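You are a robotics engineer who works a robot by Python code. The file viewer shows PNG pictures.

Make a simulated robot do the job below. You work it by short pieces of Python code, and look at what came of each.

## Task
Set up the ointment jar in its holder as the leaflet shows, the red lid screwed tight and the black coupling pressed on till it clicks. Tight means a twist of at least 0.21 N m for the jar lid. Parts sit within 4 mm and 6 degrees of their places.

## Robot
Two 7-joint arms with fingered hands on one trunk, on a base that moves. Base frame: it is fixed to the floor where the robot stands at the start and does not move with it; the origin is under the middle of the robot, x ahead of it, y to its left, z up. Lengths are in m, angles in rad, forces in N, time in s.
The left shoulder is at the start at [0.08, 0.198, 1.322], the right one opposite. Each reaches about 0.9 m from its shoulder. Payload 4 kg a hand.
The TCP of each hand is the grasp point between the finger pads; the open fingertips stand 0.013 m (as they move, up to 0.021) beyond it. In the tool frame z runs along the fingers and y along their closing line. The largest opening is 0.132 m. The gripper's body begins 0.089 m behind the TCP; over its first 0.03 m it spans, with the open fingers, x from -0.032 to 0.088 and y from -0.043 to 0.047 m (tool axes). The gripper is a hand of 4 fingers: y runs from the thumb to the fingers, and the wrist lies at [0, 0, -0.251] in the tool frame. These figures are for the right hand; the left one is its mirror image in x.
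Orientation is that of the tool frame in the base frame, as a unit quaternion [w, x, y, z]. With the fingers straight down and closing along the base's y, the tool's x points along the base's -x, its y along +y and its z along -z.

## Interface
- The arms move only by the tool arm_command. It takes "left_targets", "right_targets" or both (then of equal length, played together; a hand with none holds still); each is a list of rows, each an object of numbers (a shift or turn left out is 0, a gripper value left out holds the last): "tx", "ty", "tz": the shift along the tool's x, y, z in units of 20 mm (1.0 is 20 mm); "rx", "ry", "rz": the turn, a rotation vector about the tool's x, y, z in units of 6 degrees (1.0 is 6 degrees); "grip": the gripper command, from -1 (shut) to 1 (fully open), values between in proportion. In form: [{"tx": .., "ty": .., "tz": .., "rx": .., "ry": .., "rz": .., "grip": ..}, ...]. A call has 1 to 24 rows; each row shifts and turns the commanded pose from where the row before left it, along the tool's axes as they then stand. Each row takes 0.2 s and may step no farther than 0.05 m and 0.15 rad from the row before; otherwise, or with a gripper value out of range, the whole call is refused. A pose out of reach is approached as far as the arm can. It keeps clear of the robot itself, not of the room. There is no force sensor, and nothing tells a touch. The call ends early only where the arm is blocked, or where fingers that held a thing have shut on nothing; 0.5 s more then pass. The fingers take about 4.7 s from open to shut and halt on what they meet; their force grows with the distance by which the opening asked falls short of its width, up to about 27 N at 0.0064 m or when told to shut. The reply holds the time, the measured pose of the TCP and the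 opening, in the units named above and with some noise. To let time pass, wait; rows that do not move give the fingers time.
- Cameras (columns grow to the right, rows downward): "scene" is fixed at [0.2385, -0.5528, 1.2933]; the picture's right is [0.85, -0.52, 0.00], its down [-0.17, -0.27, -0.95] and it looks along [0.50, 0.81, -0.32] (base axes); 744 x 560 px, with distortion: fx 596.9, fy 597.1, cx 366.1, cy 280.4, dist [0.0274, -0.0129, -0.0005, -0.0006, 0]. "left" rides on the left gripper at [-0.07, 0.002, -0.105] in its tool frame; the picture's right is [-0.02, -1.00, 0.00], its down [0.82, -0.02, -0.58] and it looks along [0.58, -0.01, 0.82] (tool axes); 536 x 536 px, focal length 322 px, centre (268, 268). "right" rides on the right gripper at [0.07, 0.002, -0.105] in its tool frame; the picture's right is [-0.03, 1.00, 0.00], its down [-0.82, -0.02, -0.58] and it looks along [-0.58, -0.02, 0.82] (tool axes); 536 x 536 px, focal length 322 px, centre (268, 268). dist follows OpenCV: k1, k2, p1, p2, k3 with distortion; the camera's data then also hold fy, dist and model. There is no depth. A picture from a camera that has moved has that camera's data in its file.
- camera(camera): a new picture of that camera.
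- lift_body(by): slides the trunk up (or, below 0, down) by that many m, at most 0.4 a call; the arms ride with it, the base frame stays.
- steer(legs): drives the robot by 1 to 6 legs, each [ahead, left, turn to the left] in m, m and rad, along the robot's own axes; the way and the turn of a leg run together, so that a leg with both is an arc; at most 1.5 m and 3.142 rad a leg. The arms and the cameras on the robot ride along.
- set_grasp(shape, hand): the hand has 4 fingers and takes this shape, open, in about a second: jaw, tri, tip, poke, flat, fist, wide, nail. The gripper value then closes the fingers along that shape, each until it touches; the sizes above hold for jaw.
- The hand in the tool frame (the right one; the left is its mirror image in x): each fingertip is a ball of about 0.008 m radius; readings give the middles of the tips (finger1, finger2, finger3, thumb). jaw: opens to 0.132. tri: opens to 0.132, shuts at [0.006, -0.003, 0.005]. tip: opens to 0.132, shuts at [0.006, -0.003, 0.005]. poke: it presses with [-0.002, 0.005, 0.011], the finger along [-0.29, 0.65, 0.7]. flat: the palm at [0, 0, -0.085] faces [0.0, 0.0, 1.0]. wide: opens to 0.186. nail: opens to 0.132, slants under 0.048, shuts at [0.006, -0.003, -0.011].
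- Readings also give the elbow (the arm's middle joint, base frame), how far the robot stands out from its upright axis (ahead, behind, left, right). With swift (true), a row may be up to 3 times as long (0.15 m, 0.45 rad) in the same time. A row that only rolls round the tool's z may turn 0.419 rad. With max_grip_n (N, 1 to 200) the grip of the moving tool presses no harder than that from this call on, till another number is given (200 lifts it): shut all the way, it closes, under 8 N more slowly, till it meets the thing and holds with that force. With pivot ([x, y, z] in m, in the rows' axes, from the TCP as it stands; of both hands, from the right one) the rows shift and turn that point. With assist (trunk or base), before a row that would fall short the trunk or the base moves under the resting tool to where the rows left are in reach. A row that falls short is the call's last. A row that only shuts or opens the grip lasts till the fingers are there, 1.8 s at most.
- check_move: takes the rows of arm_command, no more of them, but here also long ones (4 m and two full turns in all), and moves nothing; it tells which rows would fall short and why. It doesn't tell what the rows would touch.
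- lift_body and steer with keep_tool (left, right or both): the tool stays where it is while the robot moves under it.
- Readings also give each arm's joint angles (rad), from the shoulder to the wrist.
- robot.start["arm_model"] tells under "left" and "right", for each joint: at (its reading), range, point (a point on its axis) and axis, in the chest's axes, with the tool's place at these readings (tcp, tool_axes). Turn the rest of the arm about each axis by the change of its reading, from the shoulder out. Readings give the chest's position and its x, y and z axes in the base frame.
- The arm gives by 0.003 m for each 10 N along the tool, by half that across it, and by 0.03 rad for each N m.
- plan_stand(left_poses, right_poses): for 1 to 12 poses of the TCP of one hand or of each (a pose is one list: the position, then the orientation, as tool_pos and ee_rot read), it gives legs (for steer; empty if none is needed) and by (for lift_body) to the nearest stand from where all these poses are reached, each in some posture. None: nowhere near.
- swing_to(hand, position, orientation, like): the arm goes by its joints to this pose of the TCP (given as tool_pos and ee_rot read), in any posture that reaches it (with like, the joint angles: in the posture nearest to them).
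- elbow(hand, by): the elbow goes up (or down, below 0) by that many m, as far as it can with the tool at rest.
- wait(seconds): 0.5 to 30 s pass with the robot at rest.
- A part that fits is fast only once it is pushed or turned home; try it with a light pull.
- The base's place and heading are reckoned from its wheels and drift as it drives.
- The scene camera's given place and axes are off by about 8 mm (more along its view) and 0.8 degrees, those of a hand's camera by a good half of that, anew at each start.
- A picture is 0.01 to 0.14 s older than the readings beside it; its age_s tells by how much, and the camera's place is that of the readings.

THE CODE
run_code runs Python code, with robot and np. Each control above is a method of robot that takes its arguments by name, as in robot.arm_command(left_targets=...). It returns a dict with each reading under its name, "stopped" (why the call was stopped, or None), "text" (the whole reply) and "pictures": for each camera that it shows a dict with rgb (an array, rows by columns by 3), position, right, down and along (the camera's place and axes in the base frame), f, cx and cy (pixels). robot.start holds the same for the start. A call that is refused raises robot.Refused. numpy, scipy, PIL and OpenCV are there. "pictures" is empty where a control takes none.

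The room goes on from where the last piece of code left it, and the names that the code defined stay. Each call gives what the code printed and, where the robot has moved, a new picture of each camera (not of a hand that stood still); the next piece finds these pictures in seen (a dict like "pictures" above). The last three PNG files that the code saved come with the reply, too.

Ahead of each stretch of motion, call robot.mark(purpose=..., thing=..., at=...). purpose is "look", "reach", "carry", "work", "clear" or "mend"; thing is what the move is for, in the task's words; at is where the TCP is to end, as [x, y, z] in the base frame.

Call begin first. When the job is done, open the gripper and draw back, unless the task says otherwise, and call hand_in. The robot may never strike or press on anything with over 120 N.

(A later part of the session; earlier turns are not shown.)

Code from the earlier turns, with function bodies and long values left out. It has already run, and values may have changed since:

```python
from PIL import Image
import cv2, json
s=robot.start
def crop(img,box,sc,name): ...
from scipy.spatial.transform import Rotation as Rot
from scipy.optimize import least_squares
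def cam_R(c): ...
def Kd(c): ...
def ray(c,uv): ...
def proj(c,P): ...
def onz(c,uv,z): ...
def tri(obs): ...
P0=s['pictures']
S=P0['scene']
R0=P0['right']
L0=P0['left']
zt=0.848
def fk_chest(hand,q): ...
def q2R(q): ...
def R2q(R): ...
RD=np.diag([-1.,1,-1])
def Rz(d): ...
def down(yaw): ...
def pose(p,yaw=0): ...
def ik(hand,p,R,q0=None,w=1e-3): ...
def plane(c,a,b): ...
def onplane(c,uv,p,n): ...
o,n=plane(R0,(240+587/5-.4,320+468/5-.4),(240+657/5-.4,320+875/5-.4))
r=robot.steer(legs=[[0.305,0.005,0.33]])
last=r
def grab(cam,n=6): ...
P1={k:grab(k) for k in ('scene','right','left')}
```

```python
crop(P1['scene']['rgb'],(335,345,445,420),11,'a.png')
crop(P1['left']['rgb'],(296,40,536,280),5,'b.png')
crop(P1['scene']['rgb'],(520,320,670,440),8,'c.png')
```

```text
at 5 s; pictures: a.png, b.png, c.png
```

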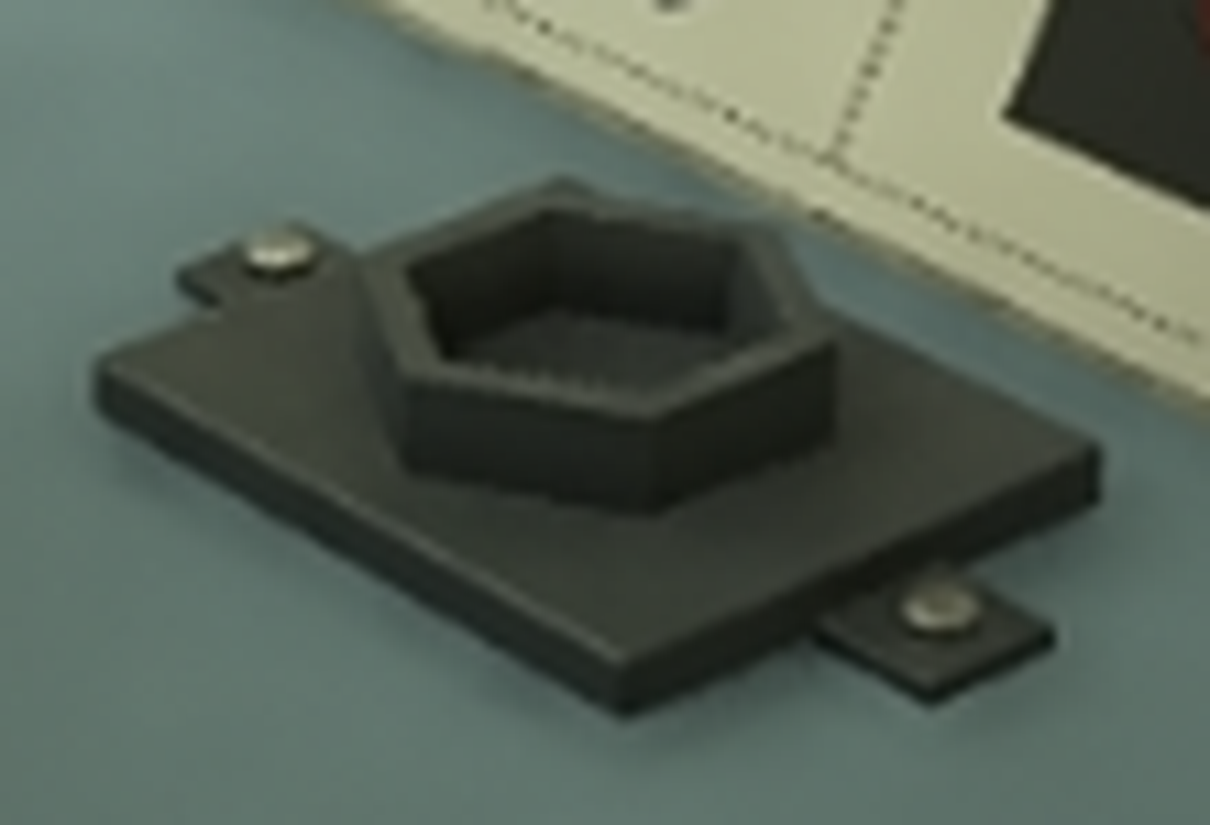

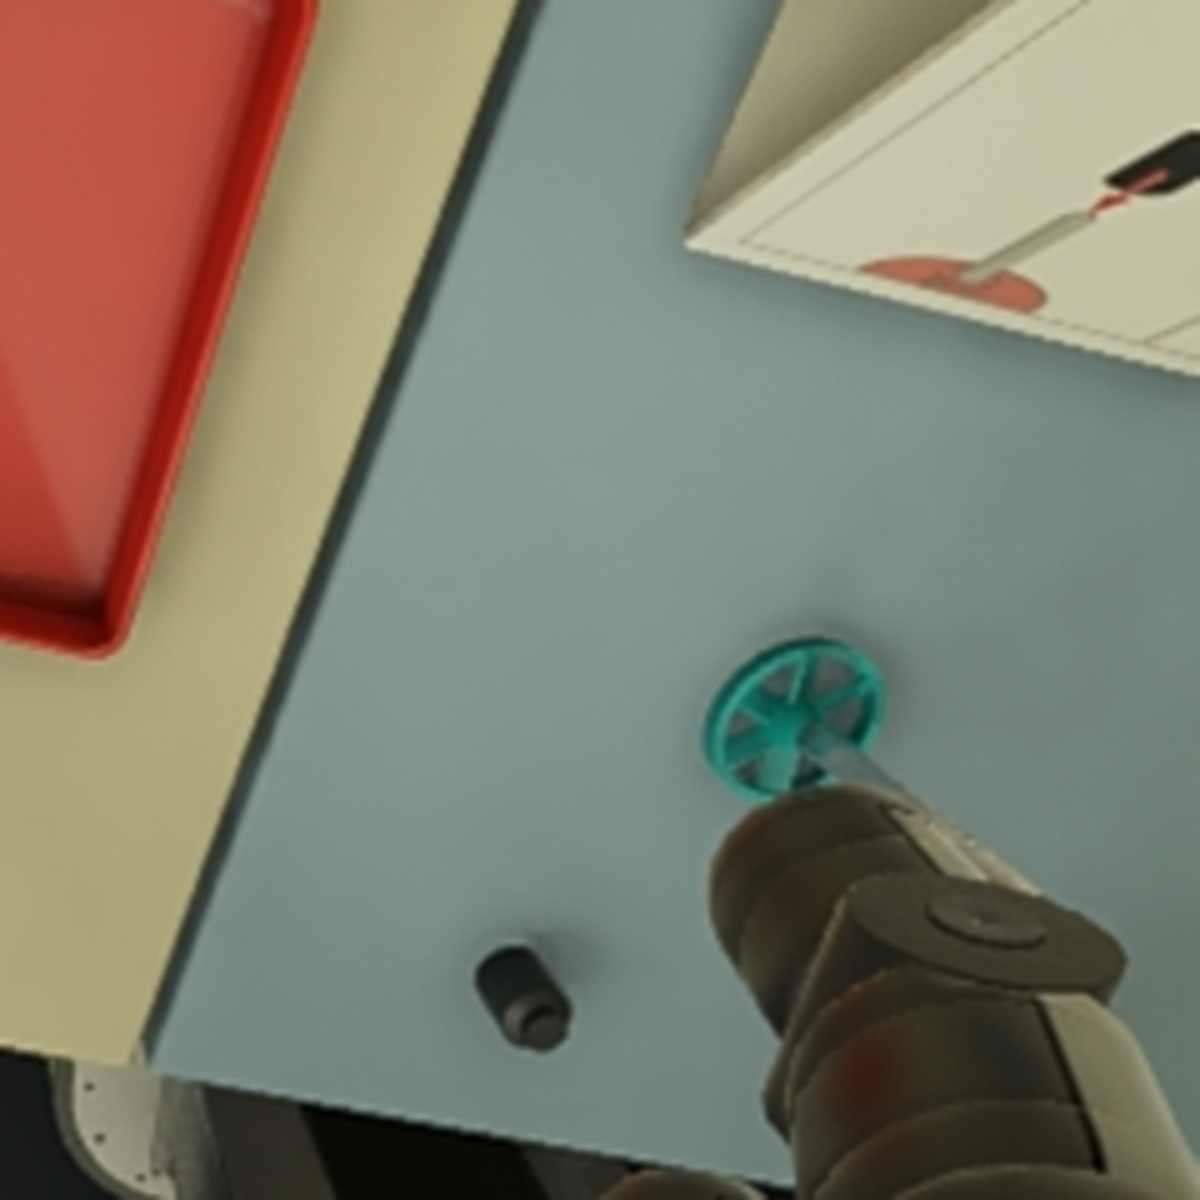

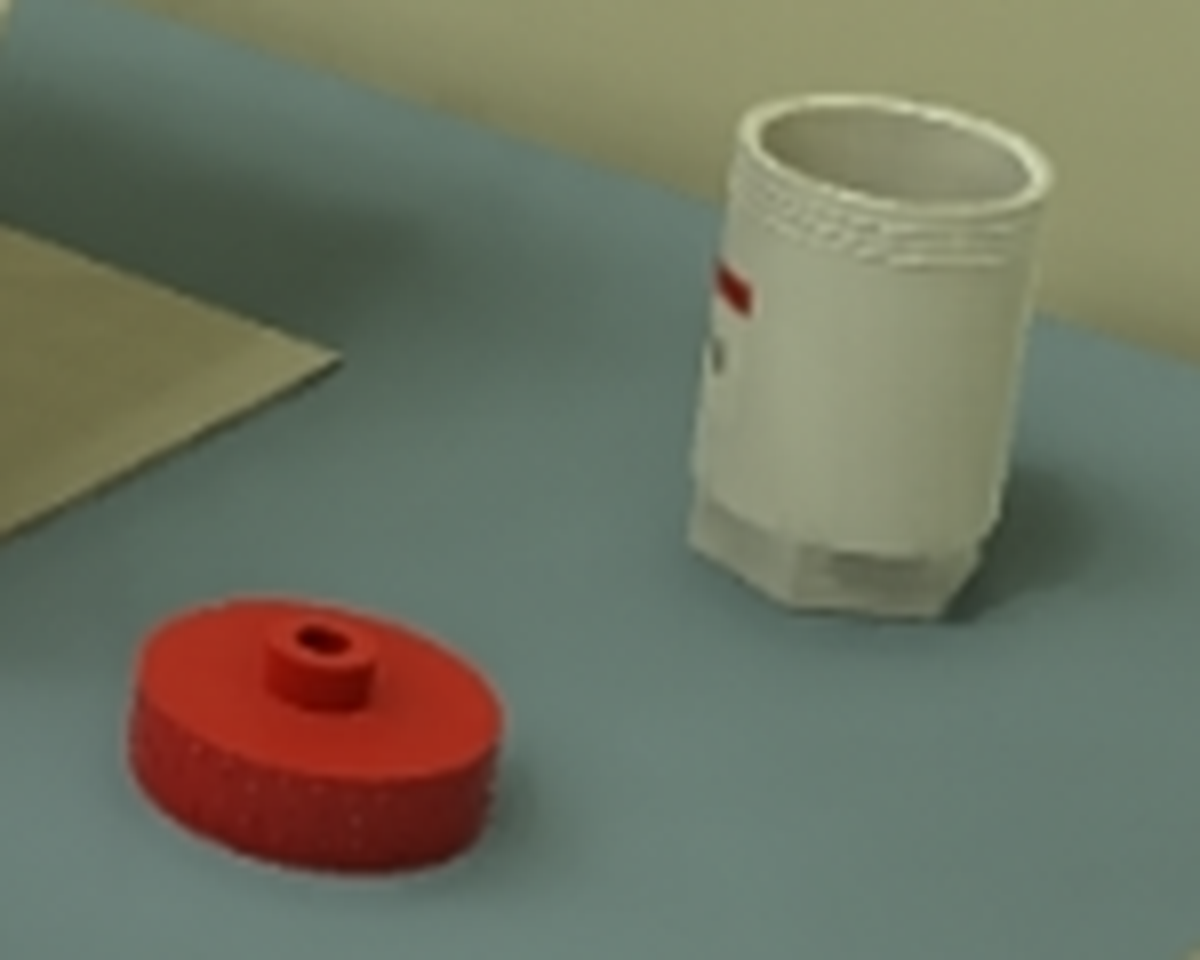

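```python
from scipy.interpolate import CubicSpline, PchipInterpolator
from scipy.spatial.transform import Slerp
def meas(r,h): return np.array(r[h+'_tool_pos'],float),q2R(r[h+'_ee_rot'])
CMD={h:meas(last,h) for h in ('left','right')}
GR={'left':1.0,'right':1.0}
LOG=[]
def g_of(w): return float(np.clip(2*w/0.132-1,-1,1))
def path(h,pts,R1=None,n=10,grip=None,ease=True):
    p0,Ra=CMD[h];R1=Ra if R1 is None else R1
    P=np.array([p0]+[np.array(p,float) for p in pts])
    d=np.r_[0,np.cumsum(np.linalg.norm(np.diff(P,axis=0),axis=1)+1e-9)];d/=d[-1]
    cs=PchipInterpolator(d,P)
    t=np.arange(1,n+1)/n
    if ease: t=0.35*t+0.65*t*t*(3-2*t)
    rv=Rot.from_matrix(R1@Ra.T).as_rotvec()
    return [(cs(x),Rot.from_rotvec(rv*x).as_matrix()@Ra,None if grip is None else GR[h]+(grip-GR[h])*(i+1)/n) for i,x in enumerate(t)]
def rows(h,ps):
    p,R=CMD[h];out=[]
    for q,Q,g in ps:
        d=R.T@(q-p)/0.02;w=np.degrees(Rot.from_matrix(R.T@Q).as_rotvec())/6
        row=dict(tx=float(d[0]),ty=float(d[1]),tz=float(d[2]),rx=float(w[0]),ry=float(w[1]),rz=float(w[2]))
        if g is not None: row['grip']=float(np.clip(g,-1,1))
        out.append(row);p,R=q,Q
    return out
def ypr(R): return np.round(Rot.from_matrix(R@RD.T).as_euler('zyx',degrees=True),2)
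def show(r,h):
    p,R=meas(r,h)
    print(h,'pos',p,'yaw,tiltY,tiltX',ypr(R),'dp mm',np.round((p-CMD[h][0])*1e3,1),'dR deg',np.round(np.degrees(Rot.from_matrix(R@CMD[h][1].T).as_rotvec()),2),'open',r[h+'_opening'],'\n  q',r[h+'_joint angles'],'tips',r[h+'_fingertips'])
def go(left=None,right=None,**kw):
    global last
    a={}
    for h,ps in (('left',left),('right',right)):
        if ps: a[h+'_targets']=rows(h,ps)
    r=robot.arm_command(**a,**kw);last=r
    print('t',r['t'],'stopped',r['stopped'],'chest',r['chest position'])
    if r['stopped']: print(r['text'])
    for h,ps in (('left',left),('right',right)):
        if ps:
            CMD[h]=(np.array(ps[-1][0]),ps[-1][1])
            for x in ps:
                if x[2] is not None: GR[h]=x[2]
            show(r,h)
    LOG.append((dict(CMD),{k:v for k,v in r.items() if k!='pictures'}))
    return r
def chk(left=None,right=None):
    a={}
    for h,ps in (('left',left),('right',right)):
        if ps: a[h+'_targets']=rows(h,ps)
    t=robot.check_move(**a)['text'];print(t);return t
READ={0:s,1:last}
ps=path('right',[(0.785,-0.01,1.065),(0.835,-0.075,1.035),(0.90,-0.08,1.005)],down(8),n=11,grip=g_of(0.09))
chk(right=ps)
robot.mark(purpose="reach",thing="ointment jar",at=[0.90,-0.08,1.005])
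r=go(right=ps);READ[2]=r
P2={k:grab(k) for k in ('scene','right')}
crop(P2['right']['rgb'],(150,0,536,330),3.3,'a.png')
```

```text
every row is in reach
right fingertips at the last pose, as now bent (base frame): [[0.871, -0.011, 1.002], [0.906, -0.006, 1.002], [0.927, -0.153, 1.002], [0.891, -0.158, 1.001]]
t 8.0 stopped None chest [0.3131, 0.0568, 1.4181]
right pos [ 0.8989 -0.083   1.0049] yaw,tiltY,tiltX [ 8.14 -0.1   0.24] dp mm [-1.1 -3.  -0.1] dR deg [ 0.24 -0.1   0.14] open 0.0883 
  q [0.288, -0.068, 1.045, 0.944, 2.18, 2.471, 0.511] tips [[0.0179, 0.0532, 0.0054], [-0.0181, 0.0524, 0.0046], [-0.0176, -0.0538, 0.005], [0.0183, -0.0522, 0.0056]]
at 8 s; pictures: scene, right, a.png
```

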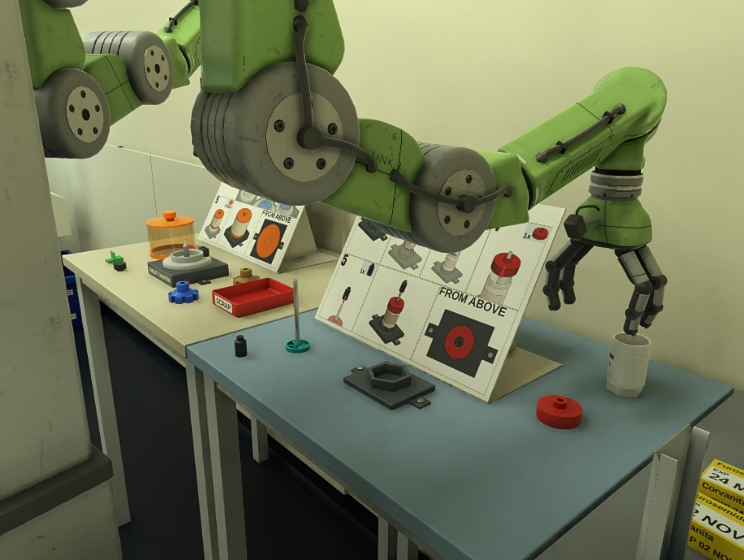

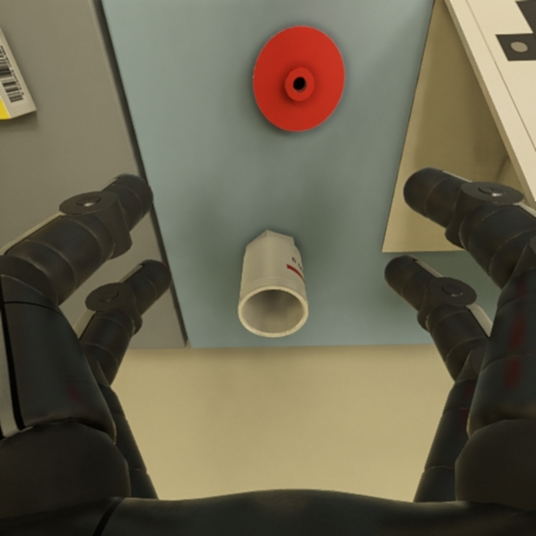

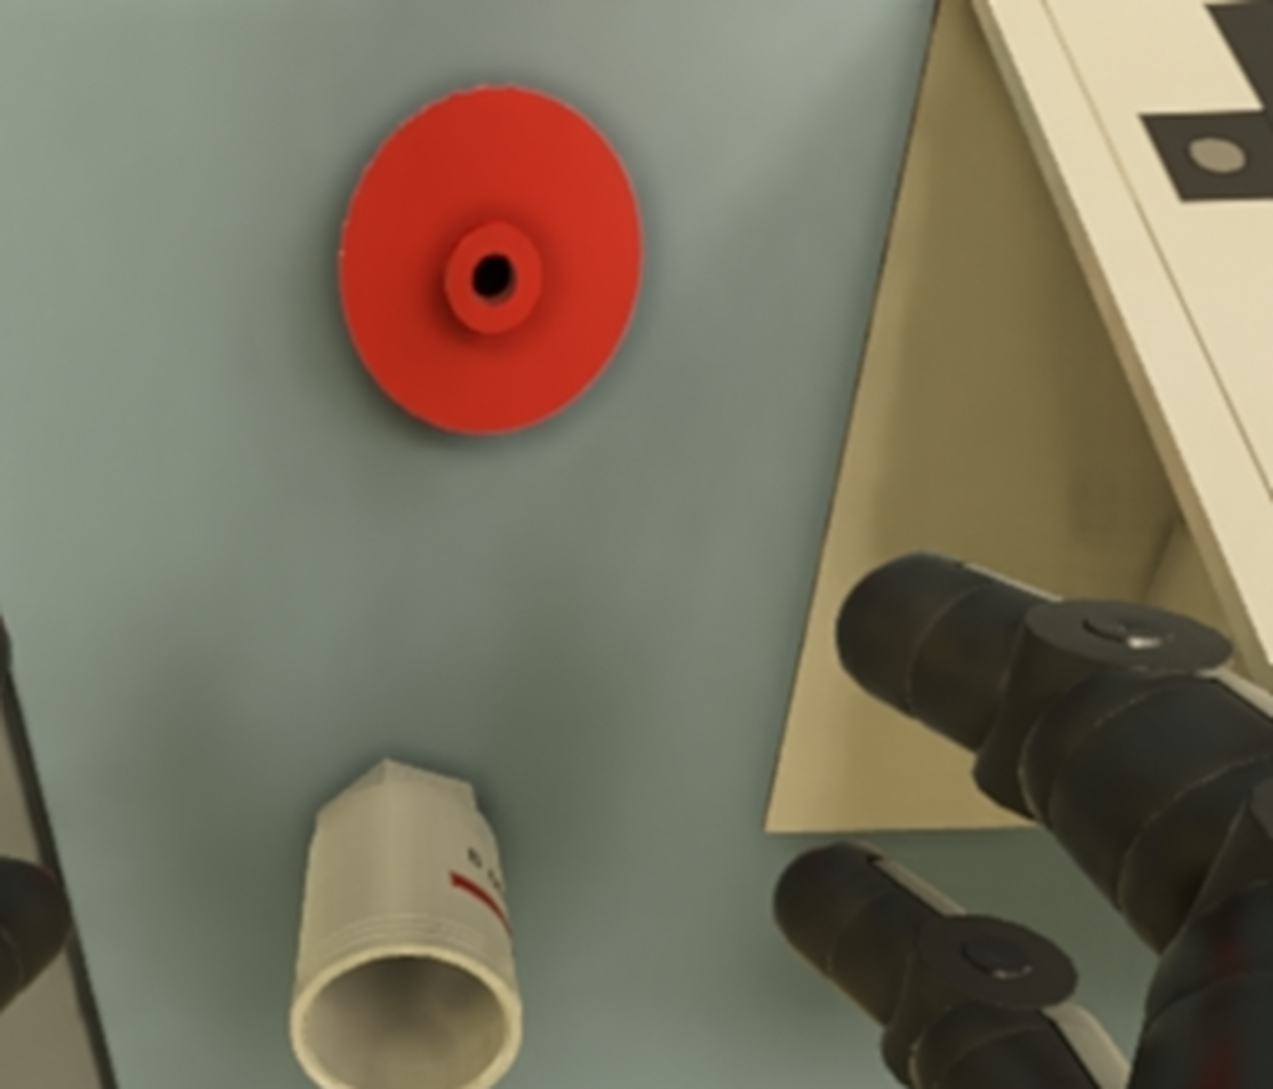

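```python
crop(P2['right']['rgb'],(215,220,335,345),9,'a.png')
crop(P1['right']['rgb'],(30,100,340,250),4,'b.png')
crop(P2['scene']['rgb'],(530,200,680,350),7,'c.png')
for i,PP in ((0,P0),(1,P1),(2,P2)):
    for h in ('right','left'):
        if h in PP:
            p,R=meas(READ[i],h);c=PP[h]
            print(i,h,R.T@(c['position']-p),(R.T@cam_R(c)).T.round(4).tolist())
print(READ[2]['pictures'].keys(), {k:v['position'] for k,v in READ[2]['pictures'].items()},P2['right']['position'],seen['right']['position'])
```

```text
0 right [ 0.0713  0.0012 -0.104 ] [[-0.0218, 0.9998, 0.0004], [-0.8164, -0.0176, -0.5772], [-0.5771, -0.0129, 0.8166]]
0 left [-0.0717  0.0011 -0.1048] [[-0.022, -0.9998, -0.0014], [0.8158, -0.0171, -0.5781], [0.5779, -0.0139, 0.816]]
1 right [ 0.0705  0.002  -0.1054] [[-0.0236, 0.9997, 0.0009], [-0.8149, -0.0187, -0.5793], [-0.5791, -0.0144, 0.8151]]
1 left [-0.0717  0.001  -0.1041] [[-0.0285, -0.9996, -0.0007], [0.8176, -0.0229, -0.5754], [0.5751, -0.017, 0.8179]]
2 right [ 0.0714  0.0023 -0.1055] [[-0.0262, 0.9997, 0.0033], [-0.816, -0.0195, -0.5777], [-0.5774, -0.0179, 0.8162]]
dict_keys([]) {} [ 0.8277 -0.0913  1.1102] [ 0.8277 -0.0913  1.1102]
at 8 s; pictures: a.png, b.png, c.png
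```

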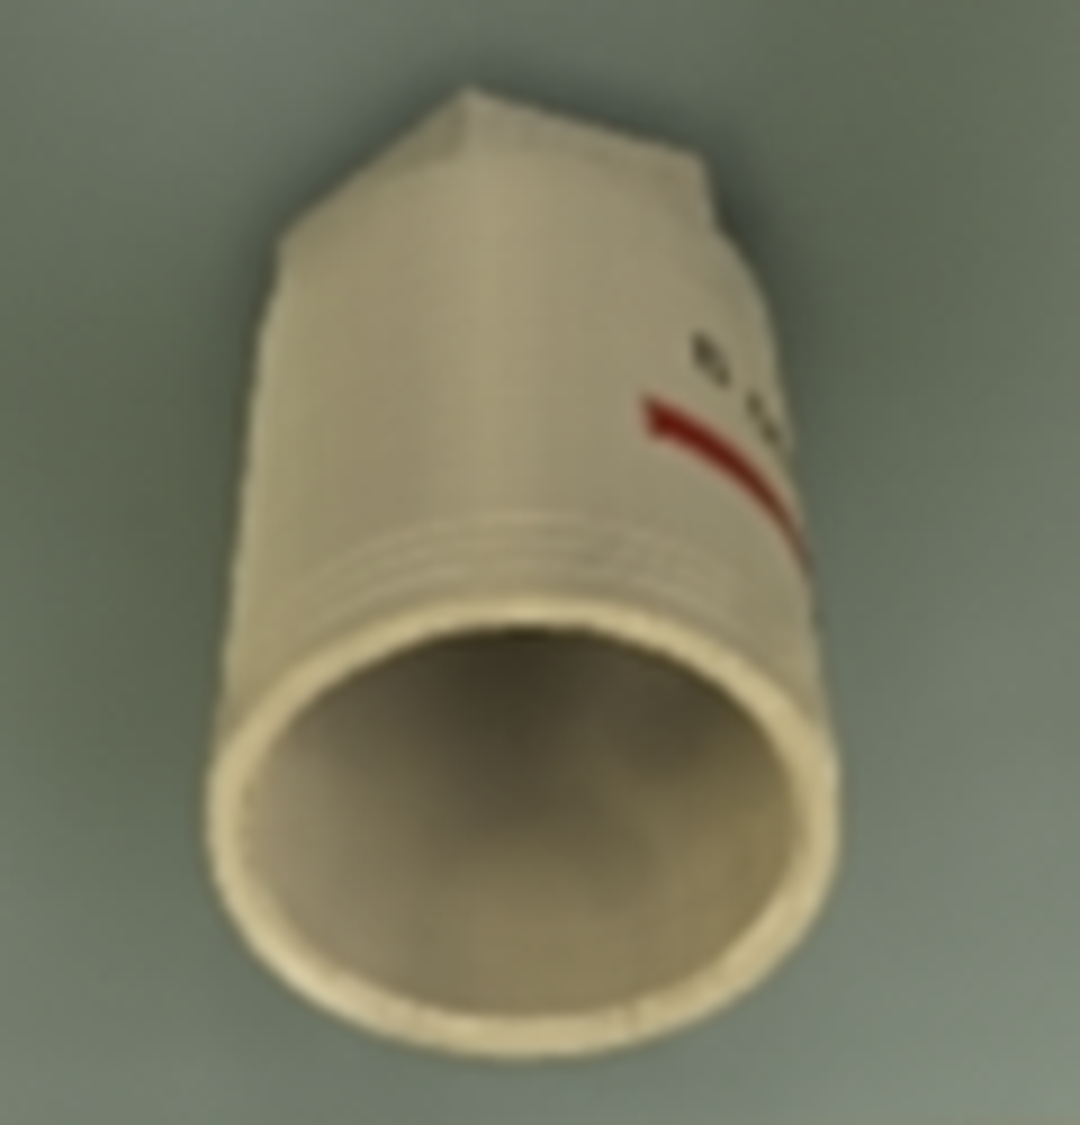

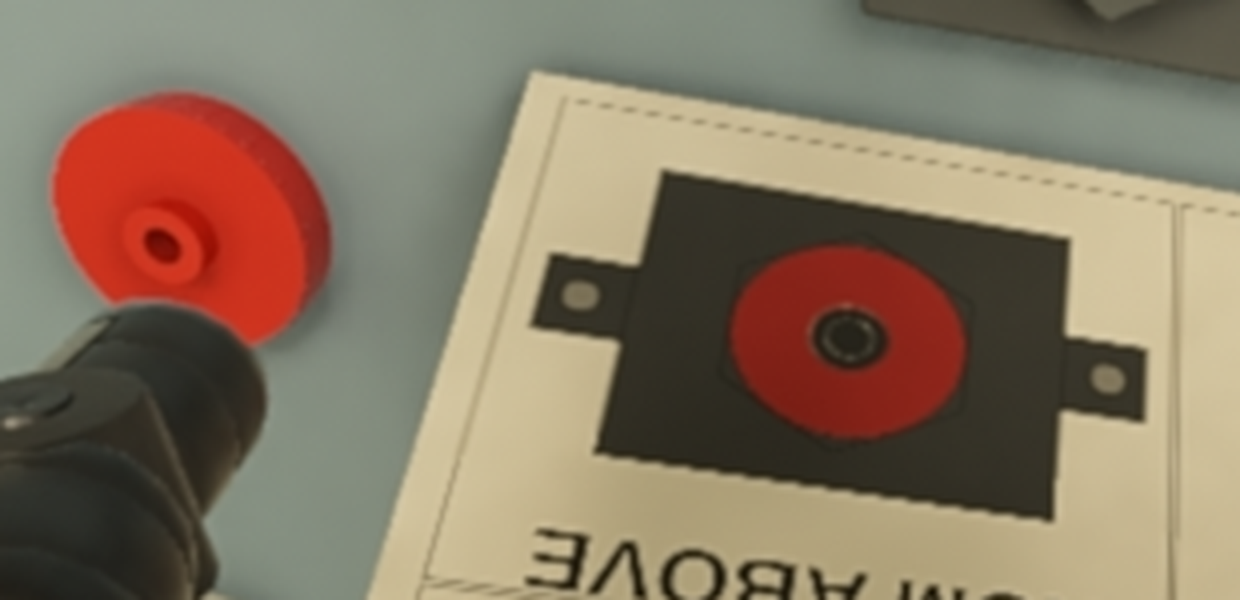

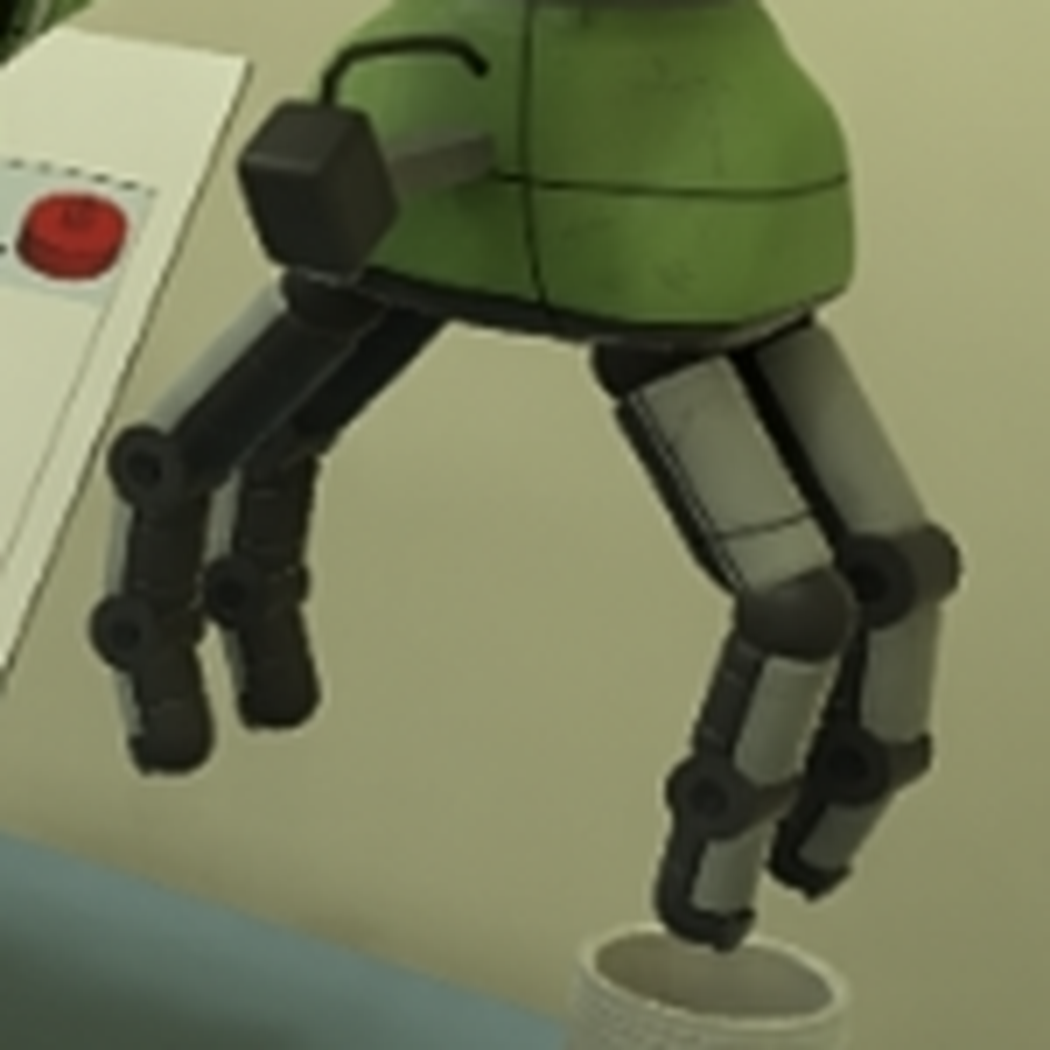

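```python
from scipy.ndimage import map_coordinates, gaussian_filter
PIC={0:P0,1:P1,2:P2}
def mount(h):
    ts=[];Rs=[]
    for i,PP in PIC.items():
        if h in PP:
            p,R=meas(READ[i],h);c=PP[h];ts.append(R.T@(c['position']-p));Rs.append(R.T@cam_R(c))
    return np.mean(ts,0),Rot.from_matrix(Rs).mean().as_matrix()
MT={h:mount(h) for h in('left','right')}
def tool_of(c,h):
    t,Rm=MT[h];R=cam_R(c)@Rm.T;return c['position']-R@t,R
def C(x0,y0,sc): return lambda X,Y:(x0+X/sc,y0+Y/sc)
OB=[] # (pic idx, cam, name, uv, sigma)
def add(i,cam,f,sig=0.4,**k):
    for n,xy in k.items(): OB.append((i,cam,n,f(*xy),sig))
add(1,'scene',C(335,345,11),HF=(412,385),HFR=(655,418),HBR=(838,338),HB=(775,226),HBL=(563,173),HFL=(358,258),sR=(940,603),sL=(279,252),pFR=(622,665),pBR=(1101,445),pFL=(97,365),tRF=(932,690),tRB=(1055,628),rBL=(1001,117))
add(1,'scene',C(520,320,8),hole=(323,640),stand=(343,355),j1=(688,545),j2=(790,610),j3=(942,617))
add(1,'scene',C(320,165,4.5),dR=(767,855),dL=(498,742),rTL=(566,647),rTR=(786,729),rBR=(696,957),dC=(626,796))
add(1,'scene',C(220,260,5),lBL=(474,290),cTop=(100,382),wheel=(389,423))
add(1,'scene',C(180,250,4),sig=0.8,tFL=(26,388))
add(1,'right',C(210,0,6),HF=(708,33),HFR=(451,155),HBR=(397,450),HB=(583,632),HBL=(817,533),HFL=(889,246),sR=(164,255),sL=(1067,436),pBR=(215,615),pFL=(1103,35),tRF=(106,142),tRB=(92,337))
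add(1,'right',C(30,100,4),hole=(162,245),dR=(580,295),dL=(1107,379),rBR=(663,170),rBL=(1071,239),rTL=(1053,521),rTR=(594,452),dC=(848,338))
add(2,'right',C(150,0,3.3),hole=(493,279),stand=(765,832),dR=(1217,155))
add(2,'right',C(215,220,9),j1=(470,86),j2=(281,243),j0=(700,156))
add(0,'right',C(240,320,5),hole=(301,669),sR=(859,290),dR=(738,745),stand=(590,776),tRF=(813,251),tRB=(809,313),j1=(333,763),j2=(264,759))
add(1,'left',C(296,40,5),lBL=(686,243),cTop=(545,1030),wheel=(800,727),tFL=(150,1068))
add(0,'left',C(180,0,5),cTop=(727,256),tFL=(208,681))
def adj(c,d):
    R=cam_R(c);o=dict(c);R2=R@Rot.from_rotvec(d[3:6]).as_matrix()
    o['position']=c['position']+R@d[:3];o['right'],o['down'],o['along']=R2.T
    return o
def odo(c,o3):
    o=dict(c);R=Rot.from_rotvec([0,0,o3[2]]).as_matrix()
    o['position']=R@c['position']+np.r_[o3[:2],0]
    for k in('right','down','along'):o[k]=R@c[k]
    return o
def gray(c): return c['rgb'].astype(float).mean(2)
def edge(img,p,n,w=4,sign=0):
    ts=np.arange(-w,w+.01,0.1);xy=np.array(p)[None]+ts[:,None]*np.array(n)[None]-0.5
    v=map_coordinates(img,[xy[:,1],xy[:,0]],order=3,prefilter=False,mode='nearest');g=np.gradient(v)*10
    gg=np.abs(g) if sign==0 else sign*g
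    k=np.argmax(gg);return xy[k]+0.5,gg[k]
def overlay(c,box,sc,name,pts=(),lines=()):
    im=np.array(Image.fromarray(c['rgb']).crop(box).resize((int((box[2]-box[0])*sc),int((box[3]-box[1])*sc)),Image.LANCZOS))
    o=np.array(box[:2])
    for L in lines: cv2.polylines(im,[((np.array(L)-o)*sc*16).astype(np.int32)],False,(0,255,255),1,cv2.LINE_AA,4)
    for p in pts: cv2.circle(im,tuple(((np.array(p)-o)*sc).round().astype(int).tolist()),2,(255,0,255),-1)
    Image.fromarray(im).save(name)
def ball(c,P,r,a0=0,a1=360,n=40):
    v=P-c['position'];d=np.linalg.norm(v);v=v/d;e1=c['right']-v*(v@c['right']);e1/=np.linalg.norm(e1);e2=np.cross(v,e1)
    a=np.radians(np.linspace(a0,a1,n));t=np.arcsin(r/d)
    return proj(c,c['position']+v*np.cos(t)+np.sin(t)*(np.outer(np.cos(a),e1)+np.outer(np.sin(a),e2)))
c=P2['right'];p,R=tool_of(c,'right')
overlay(c,(80,150,480,330),3,'a.png',lines=[ball(c,p+R@np.array(t),0.008) for t in READ[2]['right_fingertips']])
c=P2['scene'];overlay(c,(530,200,680,350),7,'c.png',lines=[ball(c,p+R@np.array(t),0.008) for t in READ[2]['right_fingertips']])
print(p,ypr(R),tool_of(P1['right'],'right')[0],MT)
```

```text
[ 0.8985 -0.0829  1.0054] [ 8.   -0.08  0.13] [0.7675 0.1055 1.0865] {'left': (array([-0.0717,  0.001 , -0.1045]), array([[-0.0253,  0.8167,  0.5765],
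       [-0.9997, -0.02  , -0.0154],
       [-0.0011, -0.5767,  0.8169]])), 'right': (array([ 0.0711,  0.0018, -0.105 ]), array([[-0.0239, -0.8158, -0.5779],
       [ 0.9997, -0.0186, -0.015 ],
       [ 0.0015, -0.5781,  0.816 ]]))}
at 8 s; pictures: a.png, c.png
```

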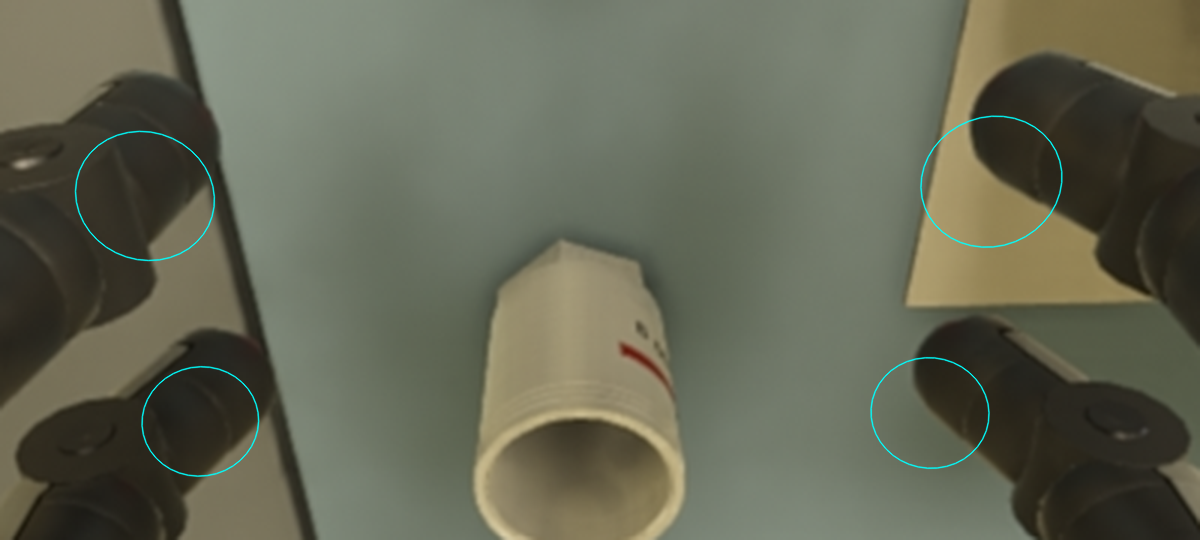

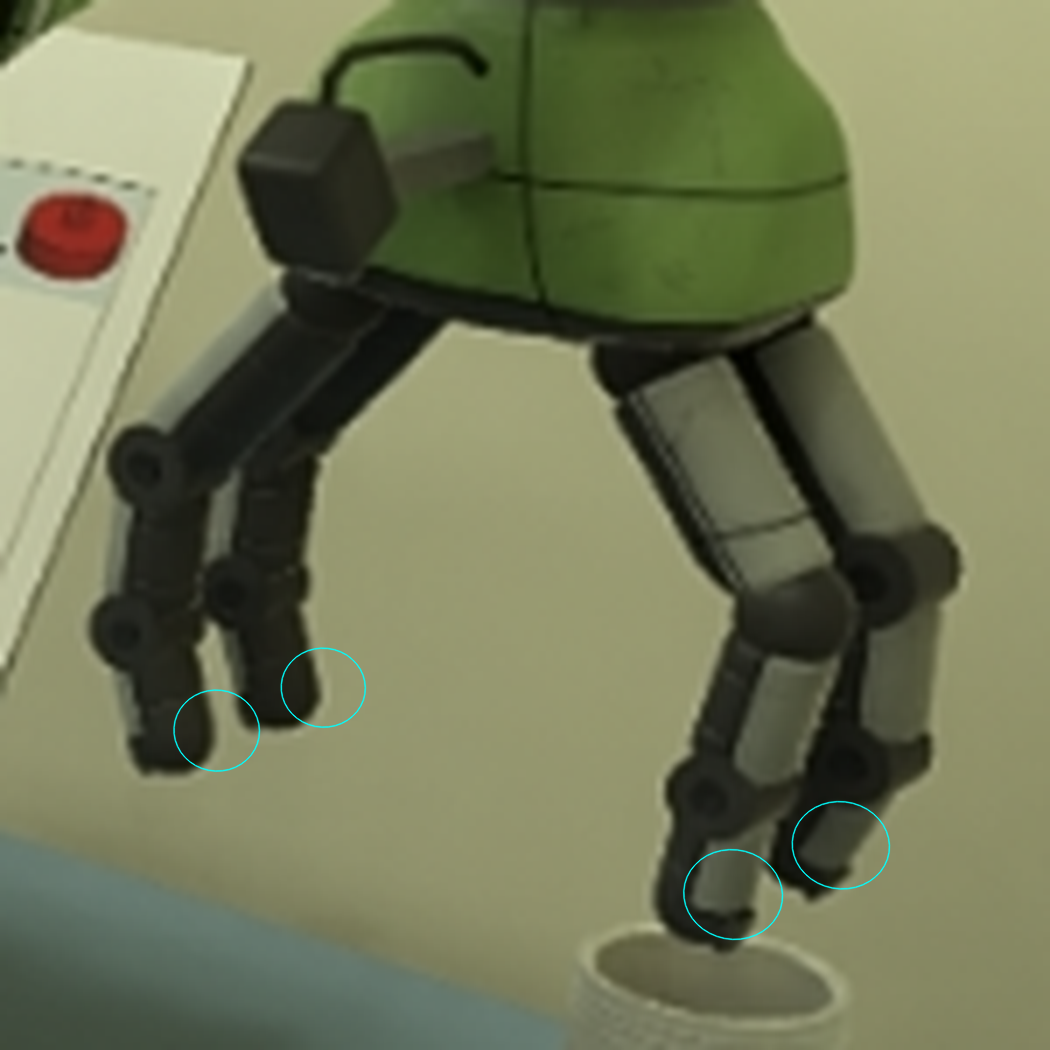

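```python
def tip_edges(c,cen,rad,a0,a1,n=14):
    img=gaussian_filter(gray(c),0.6);out=[]
    for a in np.radians(np.linspace(a0,a1,n)):
        nn=np.array([np.cos(a),np.sin(a)]);q,g=edge(img,np.array(cen)+rad*nn,nn,4,1)
        if g>4: out.append(q)
    return np.array(out)
TE=[] # (i,cam,hand,tipidx,pts)
c=P2['right']
for k,cen,rad,a0,a1 in [(0,(427,190),23,125,275),(1,(403,274),18.5,150,280),(2,(152,278),18.5,-100,35),(3,(130,196),23,-100,45)]:
    TE.append((2,'right','right',k,tip_edges(c,cen,rad,a0,a1)))
overlay(c,(80,150,480,330),3,'a.png',pts=np.vstack([t[4] for t in TE]))
c=P1['right']
for k,cen,rad,a0,a1 in [(0,(484,189),24,150,270),(1,(452,274),20,160,280),(2,(104,279),20,-100,20),(3,(71,199),24,-90,30)]:
    TE.append((1,'right','right',k,tip_edges(c,cen,rad,a0,a1)))
overlay(c,(20,150,536,330),2.5,'b.png',pts=np.vstack([t[4] for t in TE[4:]]))
TC=[(2,'scene','right',k,C(530,200,7)(*xy)) for k,xy in enumerate([(172,735),(279,691),(703,897),(818,850)])]
def solve(verbose=True):
    global CAL,PT
    names=sorted({o[2] for o in OB if sum(x[2]==o[2] for x in OB)>1})
    X0=[tri([(PIC[i][cm],uv) for i,cm,n,uv,_ in OB if n==nm])[0] for nm in names]
    def unpack(x): return dict(scene=x[0:6],right=x[6:12],left=x[12:18],odo=x[18:21],r=0.008+x[21]),dict(zip(names,x[22:].reshape(-1,3)))
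    def f(x,det=False):
        cal,pt=unpack(x);res=[];cc={}
        def cam(i,cm):
            if (i,cm) not in cc:
                c=adj(PIC[i][cm],cal[cm])
                cc[i,cm]=odo(c,cal['odo']) if (i==0 and cm!='scene') else c
            return cc[i,cm]
        for i,cm,n,uv,sg in OB:
            if n in pt:
                e=proj(cam(i,cm),pt[n])[0]-uv;res+=list(e/sg)
                if det and np.abs(e).max()>0.6: print(i,cm,n,e.round(2))
        for i,cm,h,k,pts in TE:
            p,R=tool_of(PIC[i][h],h);P=p+R@np.array(READ[i][h+'_fingertips'][k]);c=cam(i,cm)
            e=np.array([np.linalg.norm(np.cross(P-c['position'],v))-cal['r'] for v in rays(c,pts)])
            res+=list(e/0.0005/np.sqrt(len(e)/3))
            if det: print('tip',i,cm,k,(e[[0,len(e)//2,-1]]*1e3).round(2))
        for i,cm,h,k,uv in TC:
            p,R=tool_of(PIC[i][h],h);P=p+R@np.array(READ[i][h+'_fingertips'][k])
            e=proj(cam(i,cm),P)[0]-uv;res+=list(e/0.7)
            if det: print('tipc',i,cm,k,e.round(2))
        hz=[pt[n][2] for n in('HF','HFR','HBR','HB','HBL','HFL')];res+=list((np.array(hz)-np.mean(hz))/0.0002)
        res+=[(pt['sR'][2]-pt['sL'][2])/0.0002,(pt['tFL'][2]-pt['j1'][2])/0.001,(pt['j2'][2]-pt['j1'][2])/0.0002]
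        res+=list(x[0:3]/[0.01,0.01,0.015])+list(x[3:6]/0.015)+list(x[6:9]/0.005)+list(x[9:12]/0.008)+list(x[12:15]/0.005)+list(x[15:18]/0.008)+list(x[18:21]/[0.006,0.006,0.01])+[x[21]/0.0004]
        return np.array(res)
    r=least_squares(f,np.r_[np.zeros(22),np.ravel(X0)],x_scale=1e-3,loss='soft_l1')
    CAL,PT=unpack(r.x)
    if verbose:
        f(r.x,True);print(CAL);print({k:v.round(4).tolist() for k,v in PT.items()})
        print('sd',np.sqrt(np.diag(np.linalg.inv(r.jac.T@r.jac)))[:25])
def rays(c,pts):
    K,d=Kd(c);p=cv2.undistortPoints(np.array(pts,float)[:,None],K,d)[:,0]
    v=np.c_[p,np.ones(len(p))]@cam_R(c).T;return v/np.linalg.norm(v,axis=1)[:,None]
def CC(i,cm): return adj(PIC[i][cm],CAL[cm])
solve()
```

```text
1 scene HF [-0.36 -0.89]
1 scene HBL [-2.22  1.27]
1 scene stand [-0.75 -0.04]
1 scene j1 [0.21 2.48]
1 scene j2 [15.14 -0.56]
1 scene tFL [ 0.94 -1.41]
2 right stand [-0.72  0.03]
2 right j1 [18.46  0.14]
2 right j2 [ 3.2  -0.55]
0 right j1 [-3.38 -0.55]
0 right j2 [-8.27  6.03]
tip 2 right 0 [-0.08 -0.18 -0.26]
tip 2 right 1 [-0.5  -0.65  1.1 ]
tip 2 right 2 [-0.35  0.62  0.47]
tip 2 right 3 [-0.04 -0.33 -0.56]
tip 1 right 0 [ 0.64  0.28 -0.4 ]
tip 1 right 1 [ 0.61 -0.08 -0.65]
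tip 1 right 2 [ 0.53  0.04 -0.48]
tip 1 right 3 [ 0.68  0.29 -0.89]
tipc 2 scene 0 [-0.04 -0.03]
tipc 2 scene 1 [-0.36  0.05]
tipc 2 scene 2 [13.88 -7.01]
tipc 2 scene 3 [-17.54   6.84]
{'scene': array([-0.0081,  0.0017,  0.0137,  0.0035,  0.0236,  0.002 ]), 'right': array([-0.0034,  0.0048,  0.0056, -0.0089, -0.0022,  0.0045]), 'left': array([ 0.0041, -0.0017, -0.0023, -0.002 , -0.0113,  0.0242]), 'odo': array([ 0.002 ,  0.0095, -0.0063]), 'r': np.float64(0.007936179486014733)}
{'HB': [0.7445, 0.1305, 0.874], 'HBL': [0.7227, 0.1578, 0.8741], 'HBR': [0.7308, 0.0971, 0.8741], 'HF': [0.6758, 0.1203, 0.874], 'HFL': [0.6889, 0.1524, 0.8741], 'HFR': [0.6972, 0.0933, 0.874], 'cTop': [0.5608, 0.3466, 0.8854], 'dC': [0.8179, 0.0926, 0.9105], 'dL': [0.8094, 0.1516, 0.9112], 'dR': [0.8261, 0.0335, 0.9103], 'hole': [0.8584, -0.0711, 0.8761], 'j1': [0.9752, -0.0619, 0.8525], 'j2': [0.9966, -0.0931, 0.8525], 'lBL': [0.7368, 0.4132, 0.8584], 'pBR': [0.7611, 0.0778, 0.8585], 'pFL': [0.6585, 0.1729, 0.8572], 'rBL': [0.7916, 0.1391, 0.8752], 'rBR': [0.8054, 0.0418, 0.875], 'rTL': [0.8307, 0.1438, 0.9456], 'rTR': [0.844, 0.0471, 0.9454], 'sL': [0.7008, 0.1921, 0.8555], 'sR': [0.7194, 0.059, 0.8555], 'stand': [0.9887, 0.0311, 0.8534], 'tFL': [0.4959, 0.431, 0.852], 'tRB': [0.7322, 0.051, 0.8524], 'tRF': [0.7094, 0.0477, 0.8515], 'wheel': [0.6521, 0.3176, 0.8595]}
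sd [0.0046 0.0044 0.0022 0.0049 0.005  0.0029 0.0005 0.0004 0.0006 0.002
 0.0031 0.0016 0.0044 0.003  0.0034 0.0068 0.0065 0.0101 0.0015 0.0027
 0.0034 0.0002 0.0007 0.0006 0.001 ]
at 8 s; pictures: a.png, b.png
```

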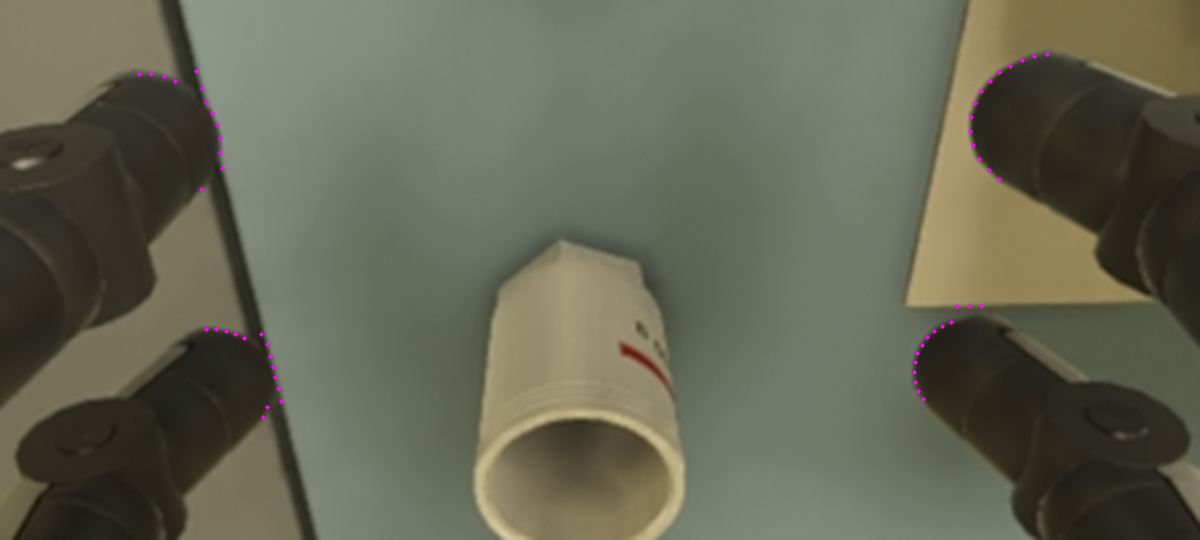

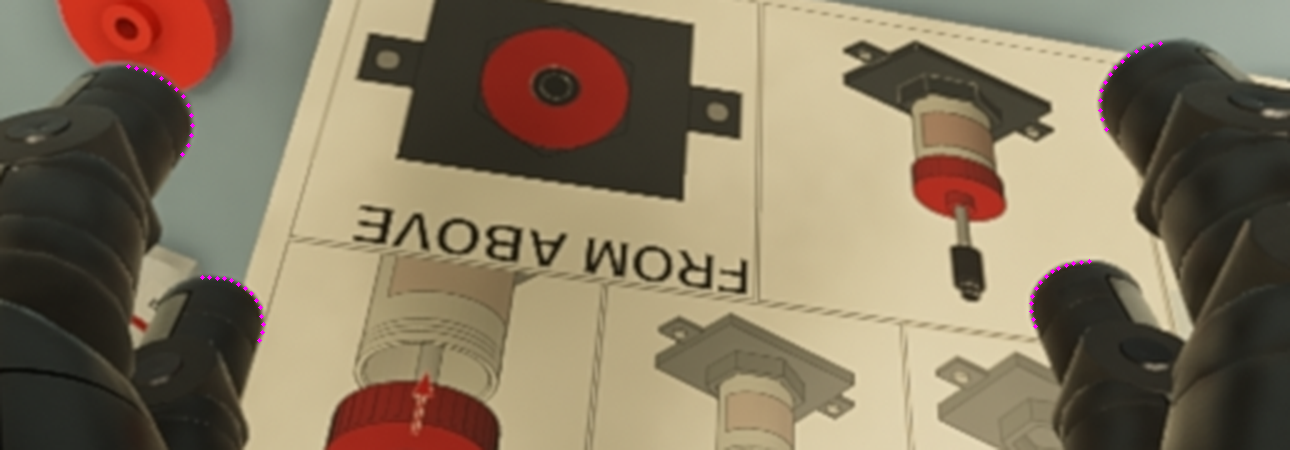

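```python
OB[:]=[o for o in OB if not(o[0]==2 and o[2] in('j0','j1','j2')) and not(o[1]=='scene' and o[2]=='HBL')]
add(2,'right',C(215,220,9),j2=(470,86),j3=(281,243),j1=(700,156))
add(1,'scene',C(335,345,11),sig=3,HBL=(545,185))
TC=[(2,'scene','right',k,C(530,200,7)(*xy)) for k,xy in enumerate([(172,735),(279,691),(818,850),(703,897)])]
TE[1]=TE[1][:4]+(TE[1][4][:-3],)
solve()
def circ(cen,r,a0=0,a1=360,n=48):
    a=np.radians(np.linspace(a0,a1,n));return np.array(cen)+r*np.c_[np.cos(a),np.sin(a),0*a]
def curve_edges(c,P,w=3,sign=0,img=None,th=3):
    img=gaussian_filter(gray(c) if img is None else img,0.5);uv=proj(c,P);t=np.gradient(uv,axis=0);t/=np.linalg.norm(t,axis=1)[:,None]
    n=np.c_[t[:,1],-t[:,0]]
    if np.mean(((uv-uv.mean(0))*n).sum(1))<0:n=-n
    o=[edge(img,p,k,w,sign) for p,k in zip(uv,n)]
    return np.array([q for q,g in o if g>th])
def onzs(c,pts,z):
    v=rays(c,pts);return c['position']+v*((z-c['position'][2])/v[:,2])[:,None]
def fitcirc(obs,x0,z=None):
    def f(x):
        zz=x[2] if z is None else z
        return np.concatenate([np.linalg.norm(onzs(c,pts,zz)[:,:2]-x[:2],axis=1)-x[3] for c,pts in obs])*1e3
    r=least_squares(f,x0,loss='cauchy',f_scale=0.3,x_scale=1e-3);return r.x,np.median(np.abs(r.fun))
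Sc=CC(1,'scene');R2=CC(2,'right')
jc,_=tri([(Sc,C(520,320,8)(895,156)),(R2,C(215,220,9)(523,835))]);print(jc,_)
e1=curve_edges(Sc,circ(jc,0.0215),2,1);e2=curve_edges(R2,circ(jc,0.0215),3,1)
xj,e=fitcirc([(Sc,e1),(R2,e2)],np.r_[jc,0.0215]);print('inner rim',xj,e)
e3=curve_edges(R2,circ(xj[:3],0.0255,-100,100),3,-1);print('outer',fitcirc([(R2,e3)],xj,xj[2]))
overlay(R2,(215,220,335,345),8,'a.png',pts=np.vstack([e2,e3]))
for n in('j1','j2','j3'): d=PT[n]-xj[:3];print(n,np.hypot(*d[:2]),np.degrees(np.arctan2(d[1],d[0])))
H=np.mean([PT[n] for n in('HF','HFR','HBR','HB','HBL','HFL')],0);print('H',H)
R1=CC(1,'right')
inn=onzs(R1,[C(210,0,6)(*x) for x in[(695,98),(490,192),(447,438),(590,580),(783,502),(841,264)]],H[2]);print(inn.mean(0))
for d in list(inn-inn.mean(0))+[PT[n]-H for n in('HF','HFR','HBR','HB','HBL','HFL')]: print(np.hypot(*d[:2]).round(4),(np.degrees(np.arctan2(d[1],d[0]))%60).round(1))
```

```text
1 scene HF [-0.66 -0.69]
1 scene tFL [ 0.96 -0.48]
1 scene HBL [-0.77  0.29]
tip 2 right 0 [-0.   -0.13 -0.02]
tip 2 right 1 [-0.42 -0.54 -0.68]
tip 2 right 2 [-0.28  0.63  0.64]
tip 2 right 3 [ 0.13 -0.35 -0.44]
tip 1 right 0 [ 0.58  0.28 -0.22]
tip 1 right 1 [ 0.61 -0.1  -0.48]
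tip 1 right 2 [ 0.61  0.01 -0.39]
tip 1 right 3 [ 0.78  0.2  -0.87]
tipc 2 scene 0 [ 0.44 -0.15]
tipc 2 scene 1 [ 0.34 -0.17]
tipc 2 scene 2 [-1.47 -0.45]
tipc 2 scene 3 [-0.29  0.08]
{'scene': array([-0.0015,  0.0005,  0.0168,  0.0025,  0.0169,  0.0049]), 'right': array([-0.0036,  0.0052,  0.0052, -0.0067, -0.0013,  0.0037]), 'left': array([ 0.0008, -0.002 , -0.002 , -0.0006, -0.0085,  0.0183]), 'odo': array([ 0.0038,  0.0066, -0.0023]), 'r': np.float64(0.0077604439318969464)}
{'HB': [0.7439, 0.1302, 0.8749], 'HBL': [0.7219, 0.1575, 0.8749], 'HBR': [0.7302, 0.0969, 0.8749], 'HF': [0.6752, 0.12, 0.8749], 'HFL': [0.6883, 0.1521, 0.8749], 'HFR': [0.6967, 0.0931, 0.8749], 'cTop': [0.5619, 0.3496, 0.885], 'dC': [0.8173, 0.0925, 0.911], 'dL': [0.8087, 0.1515, 0.9117], 'dR': [0.8255, 0.0336, 0.9107], 'hole': [0.8578, -0.0709, 0.8768], 'j1': [0.983, -0.0538, 0.8506], 'j2': [0.9777, -0.0783, 0.8506], 'j3': [0.9978, -0.0959, 0.8514], 'lBL': [0.7372, 0.4169, 0.8575], 'pBR': [0.7604, 0.0776, 0.8595], 'pFL': [0.6579, 0.1724, 0.8586], 'rBL': [0.7908, 0.1389, 0.8759], 'rBR': [0.8047, 0.0417, 0.8758], 'rTL': [0.8302, 0.1437, 0.9458], 'rTR': [0.8435, 0.0471, 0.9457], 'sL': [0.7001, 0.1917, 0.8566], 'sR': [0.7188, 0.0587, 0.8566], 'stand': [0.9882, 0.032, 0.8532], 'tFL': [0.4959, 0.4334, 0.8505], 'tRB': [0.7316, 0.0508, 0.8534], 'tRF': [0.7089, 0.0474, 0.8527], 'wheel': [0.6532, 0.321, 0.8587]}
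sd [0.0029 0.0036 0.0017 0.0041 0.0033 0.0021 0.0005 0.0004 0.0006 0.0017
 0.0028 0.0015 0.0035 0.003  0.0031 0.0064 0.0057 0.0093 0.0013 0.002
 0.0023 0.0002 0.0006 0.0006 0.0009]
[ 1.0023 -0.0709  0.9325] [0.0002, 0.0002]
inner rim [ 1.0016 -0.071   0.9331  0.0224] 0.25823169305156346
outer (array([ 1.0025, -0.071 ,  0.9326,  0.0263]), np.float64(0.07234292524096672))
j1 0.025358857691672947 137.40965049380202
j2 0.02499792356910449 -163.01211974918712
j3 0.02522499740198297 -98.64747104095392
H [0.7094 0.125  0.8749]
[0.7094 0.125  0.8749]
0.028 8.0
0.0278 7.6
0.028 8.3
0.0281 7.4
0.0282 8.3
0.0279 8.5
0.0345 8.3
0.0343 8.3
0.035 6.6
0.0349 8.6
0.0349 9.0
0.0343 7.8
at 8 s; pictures: a.png
```

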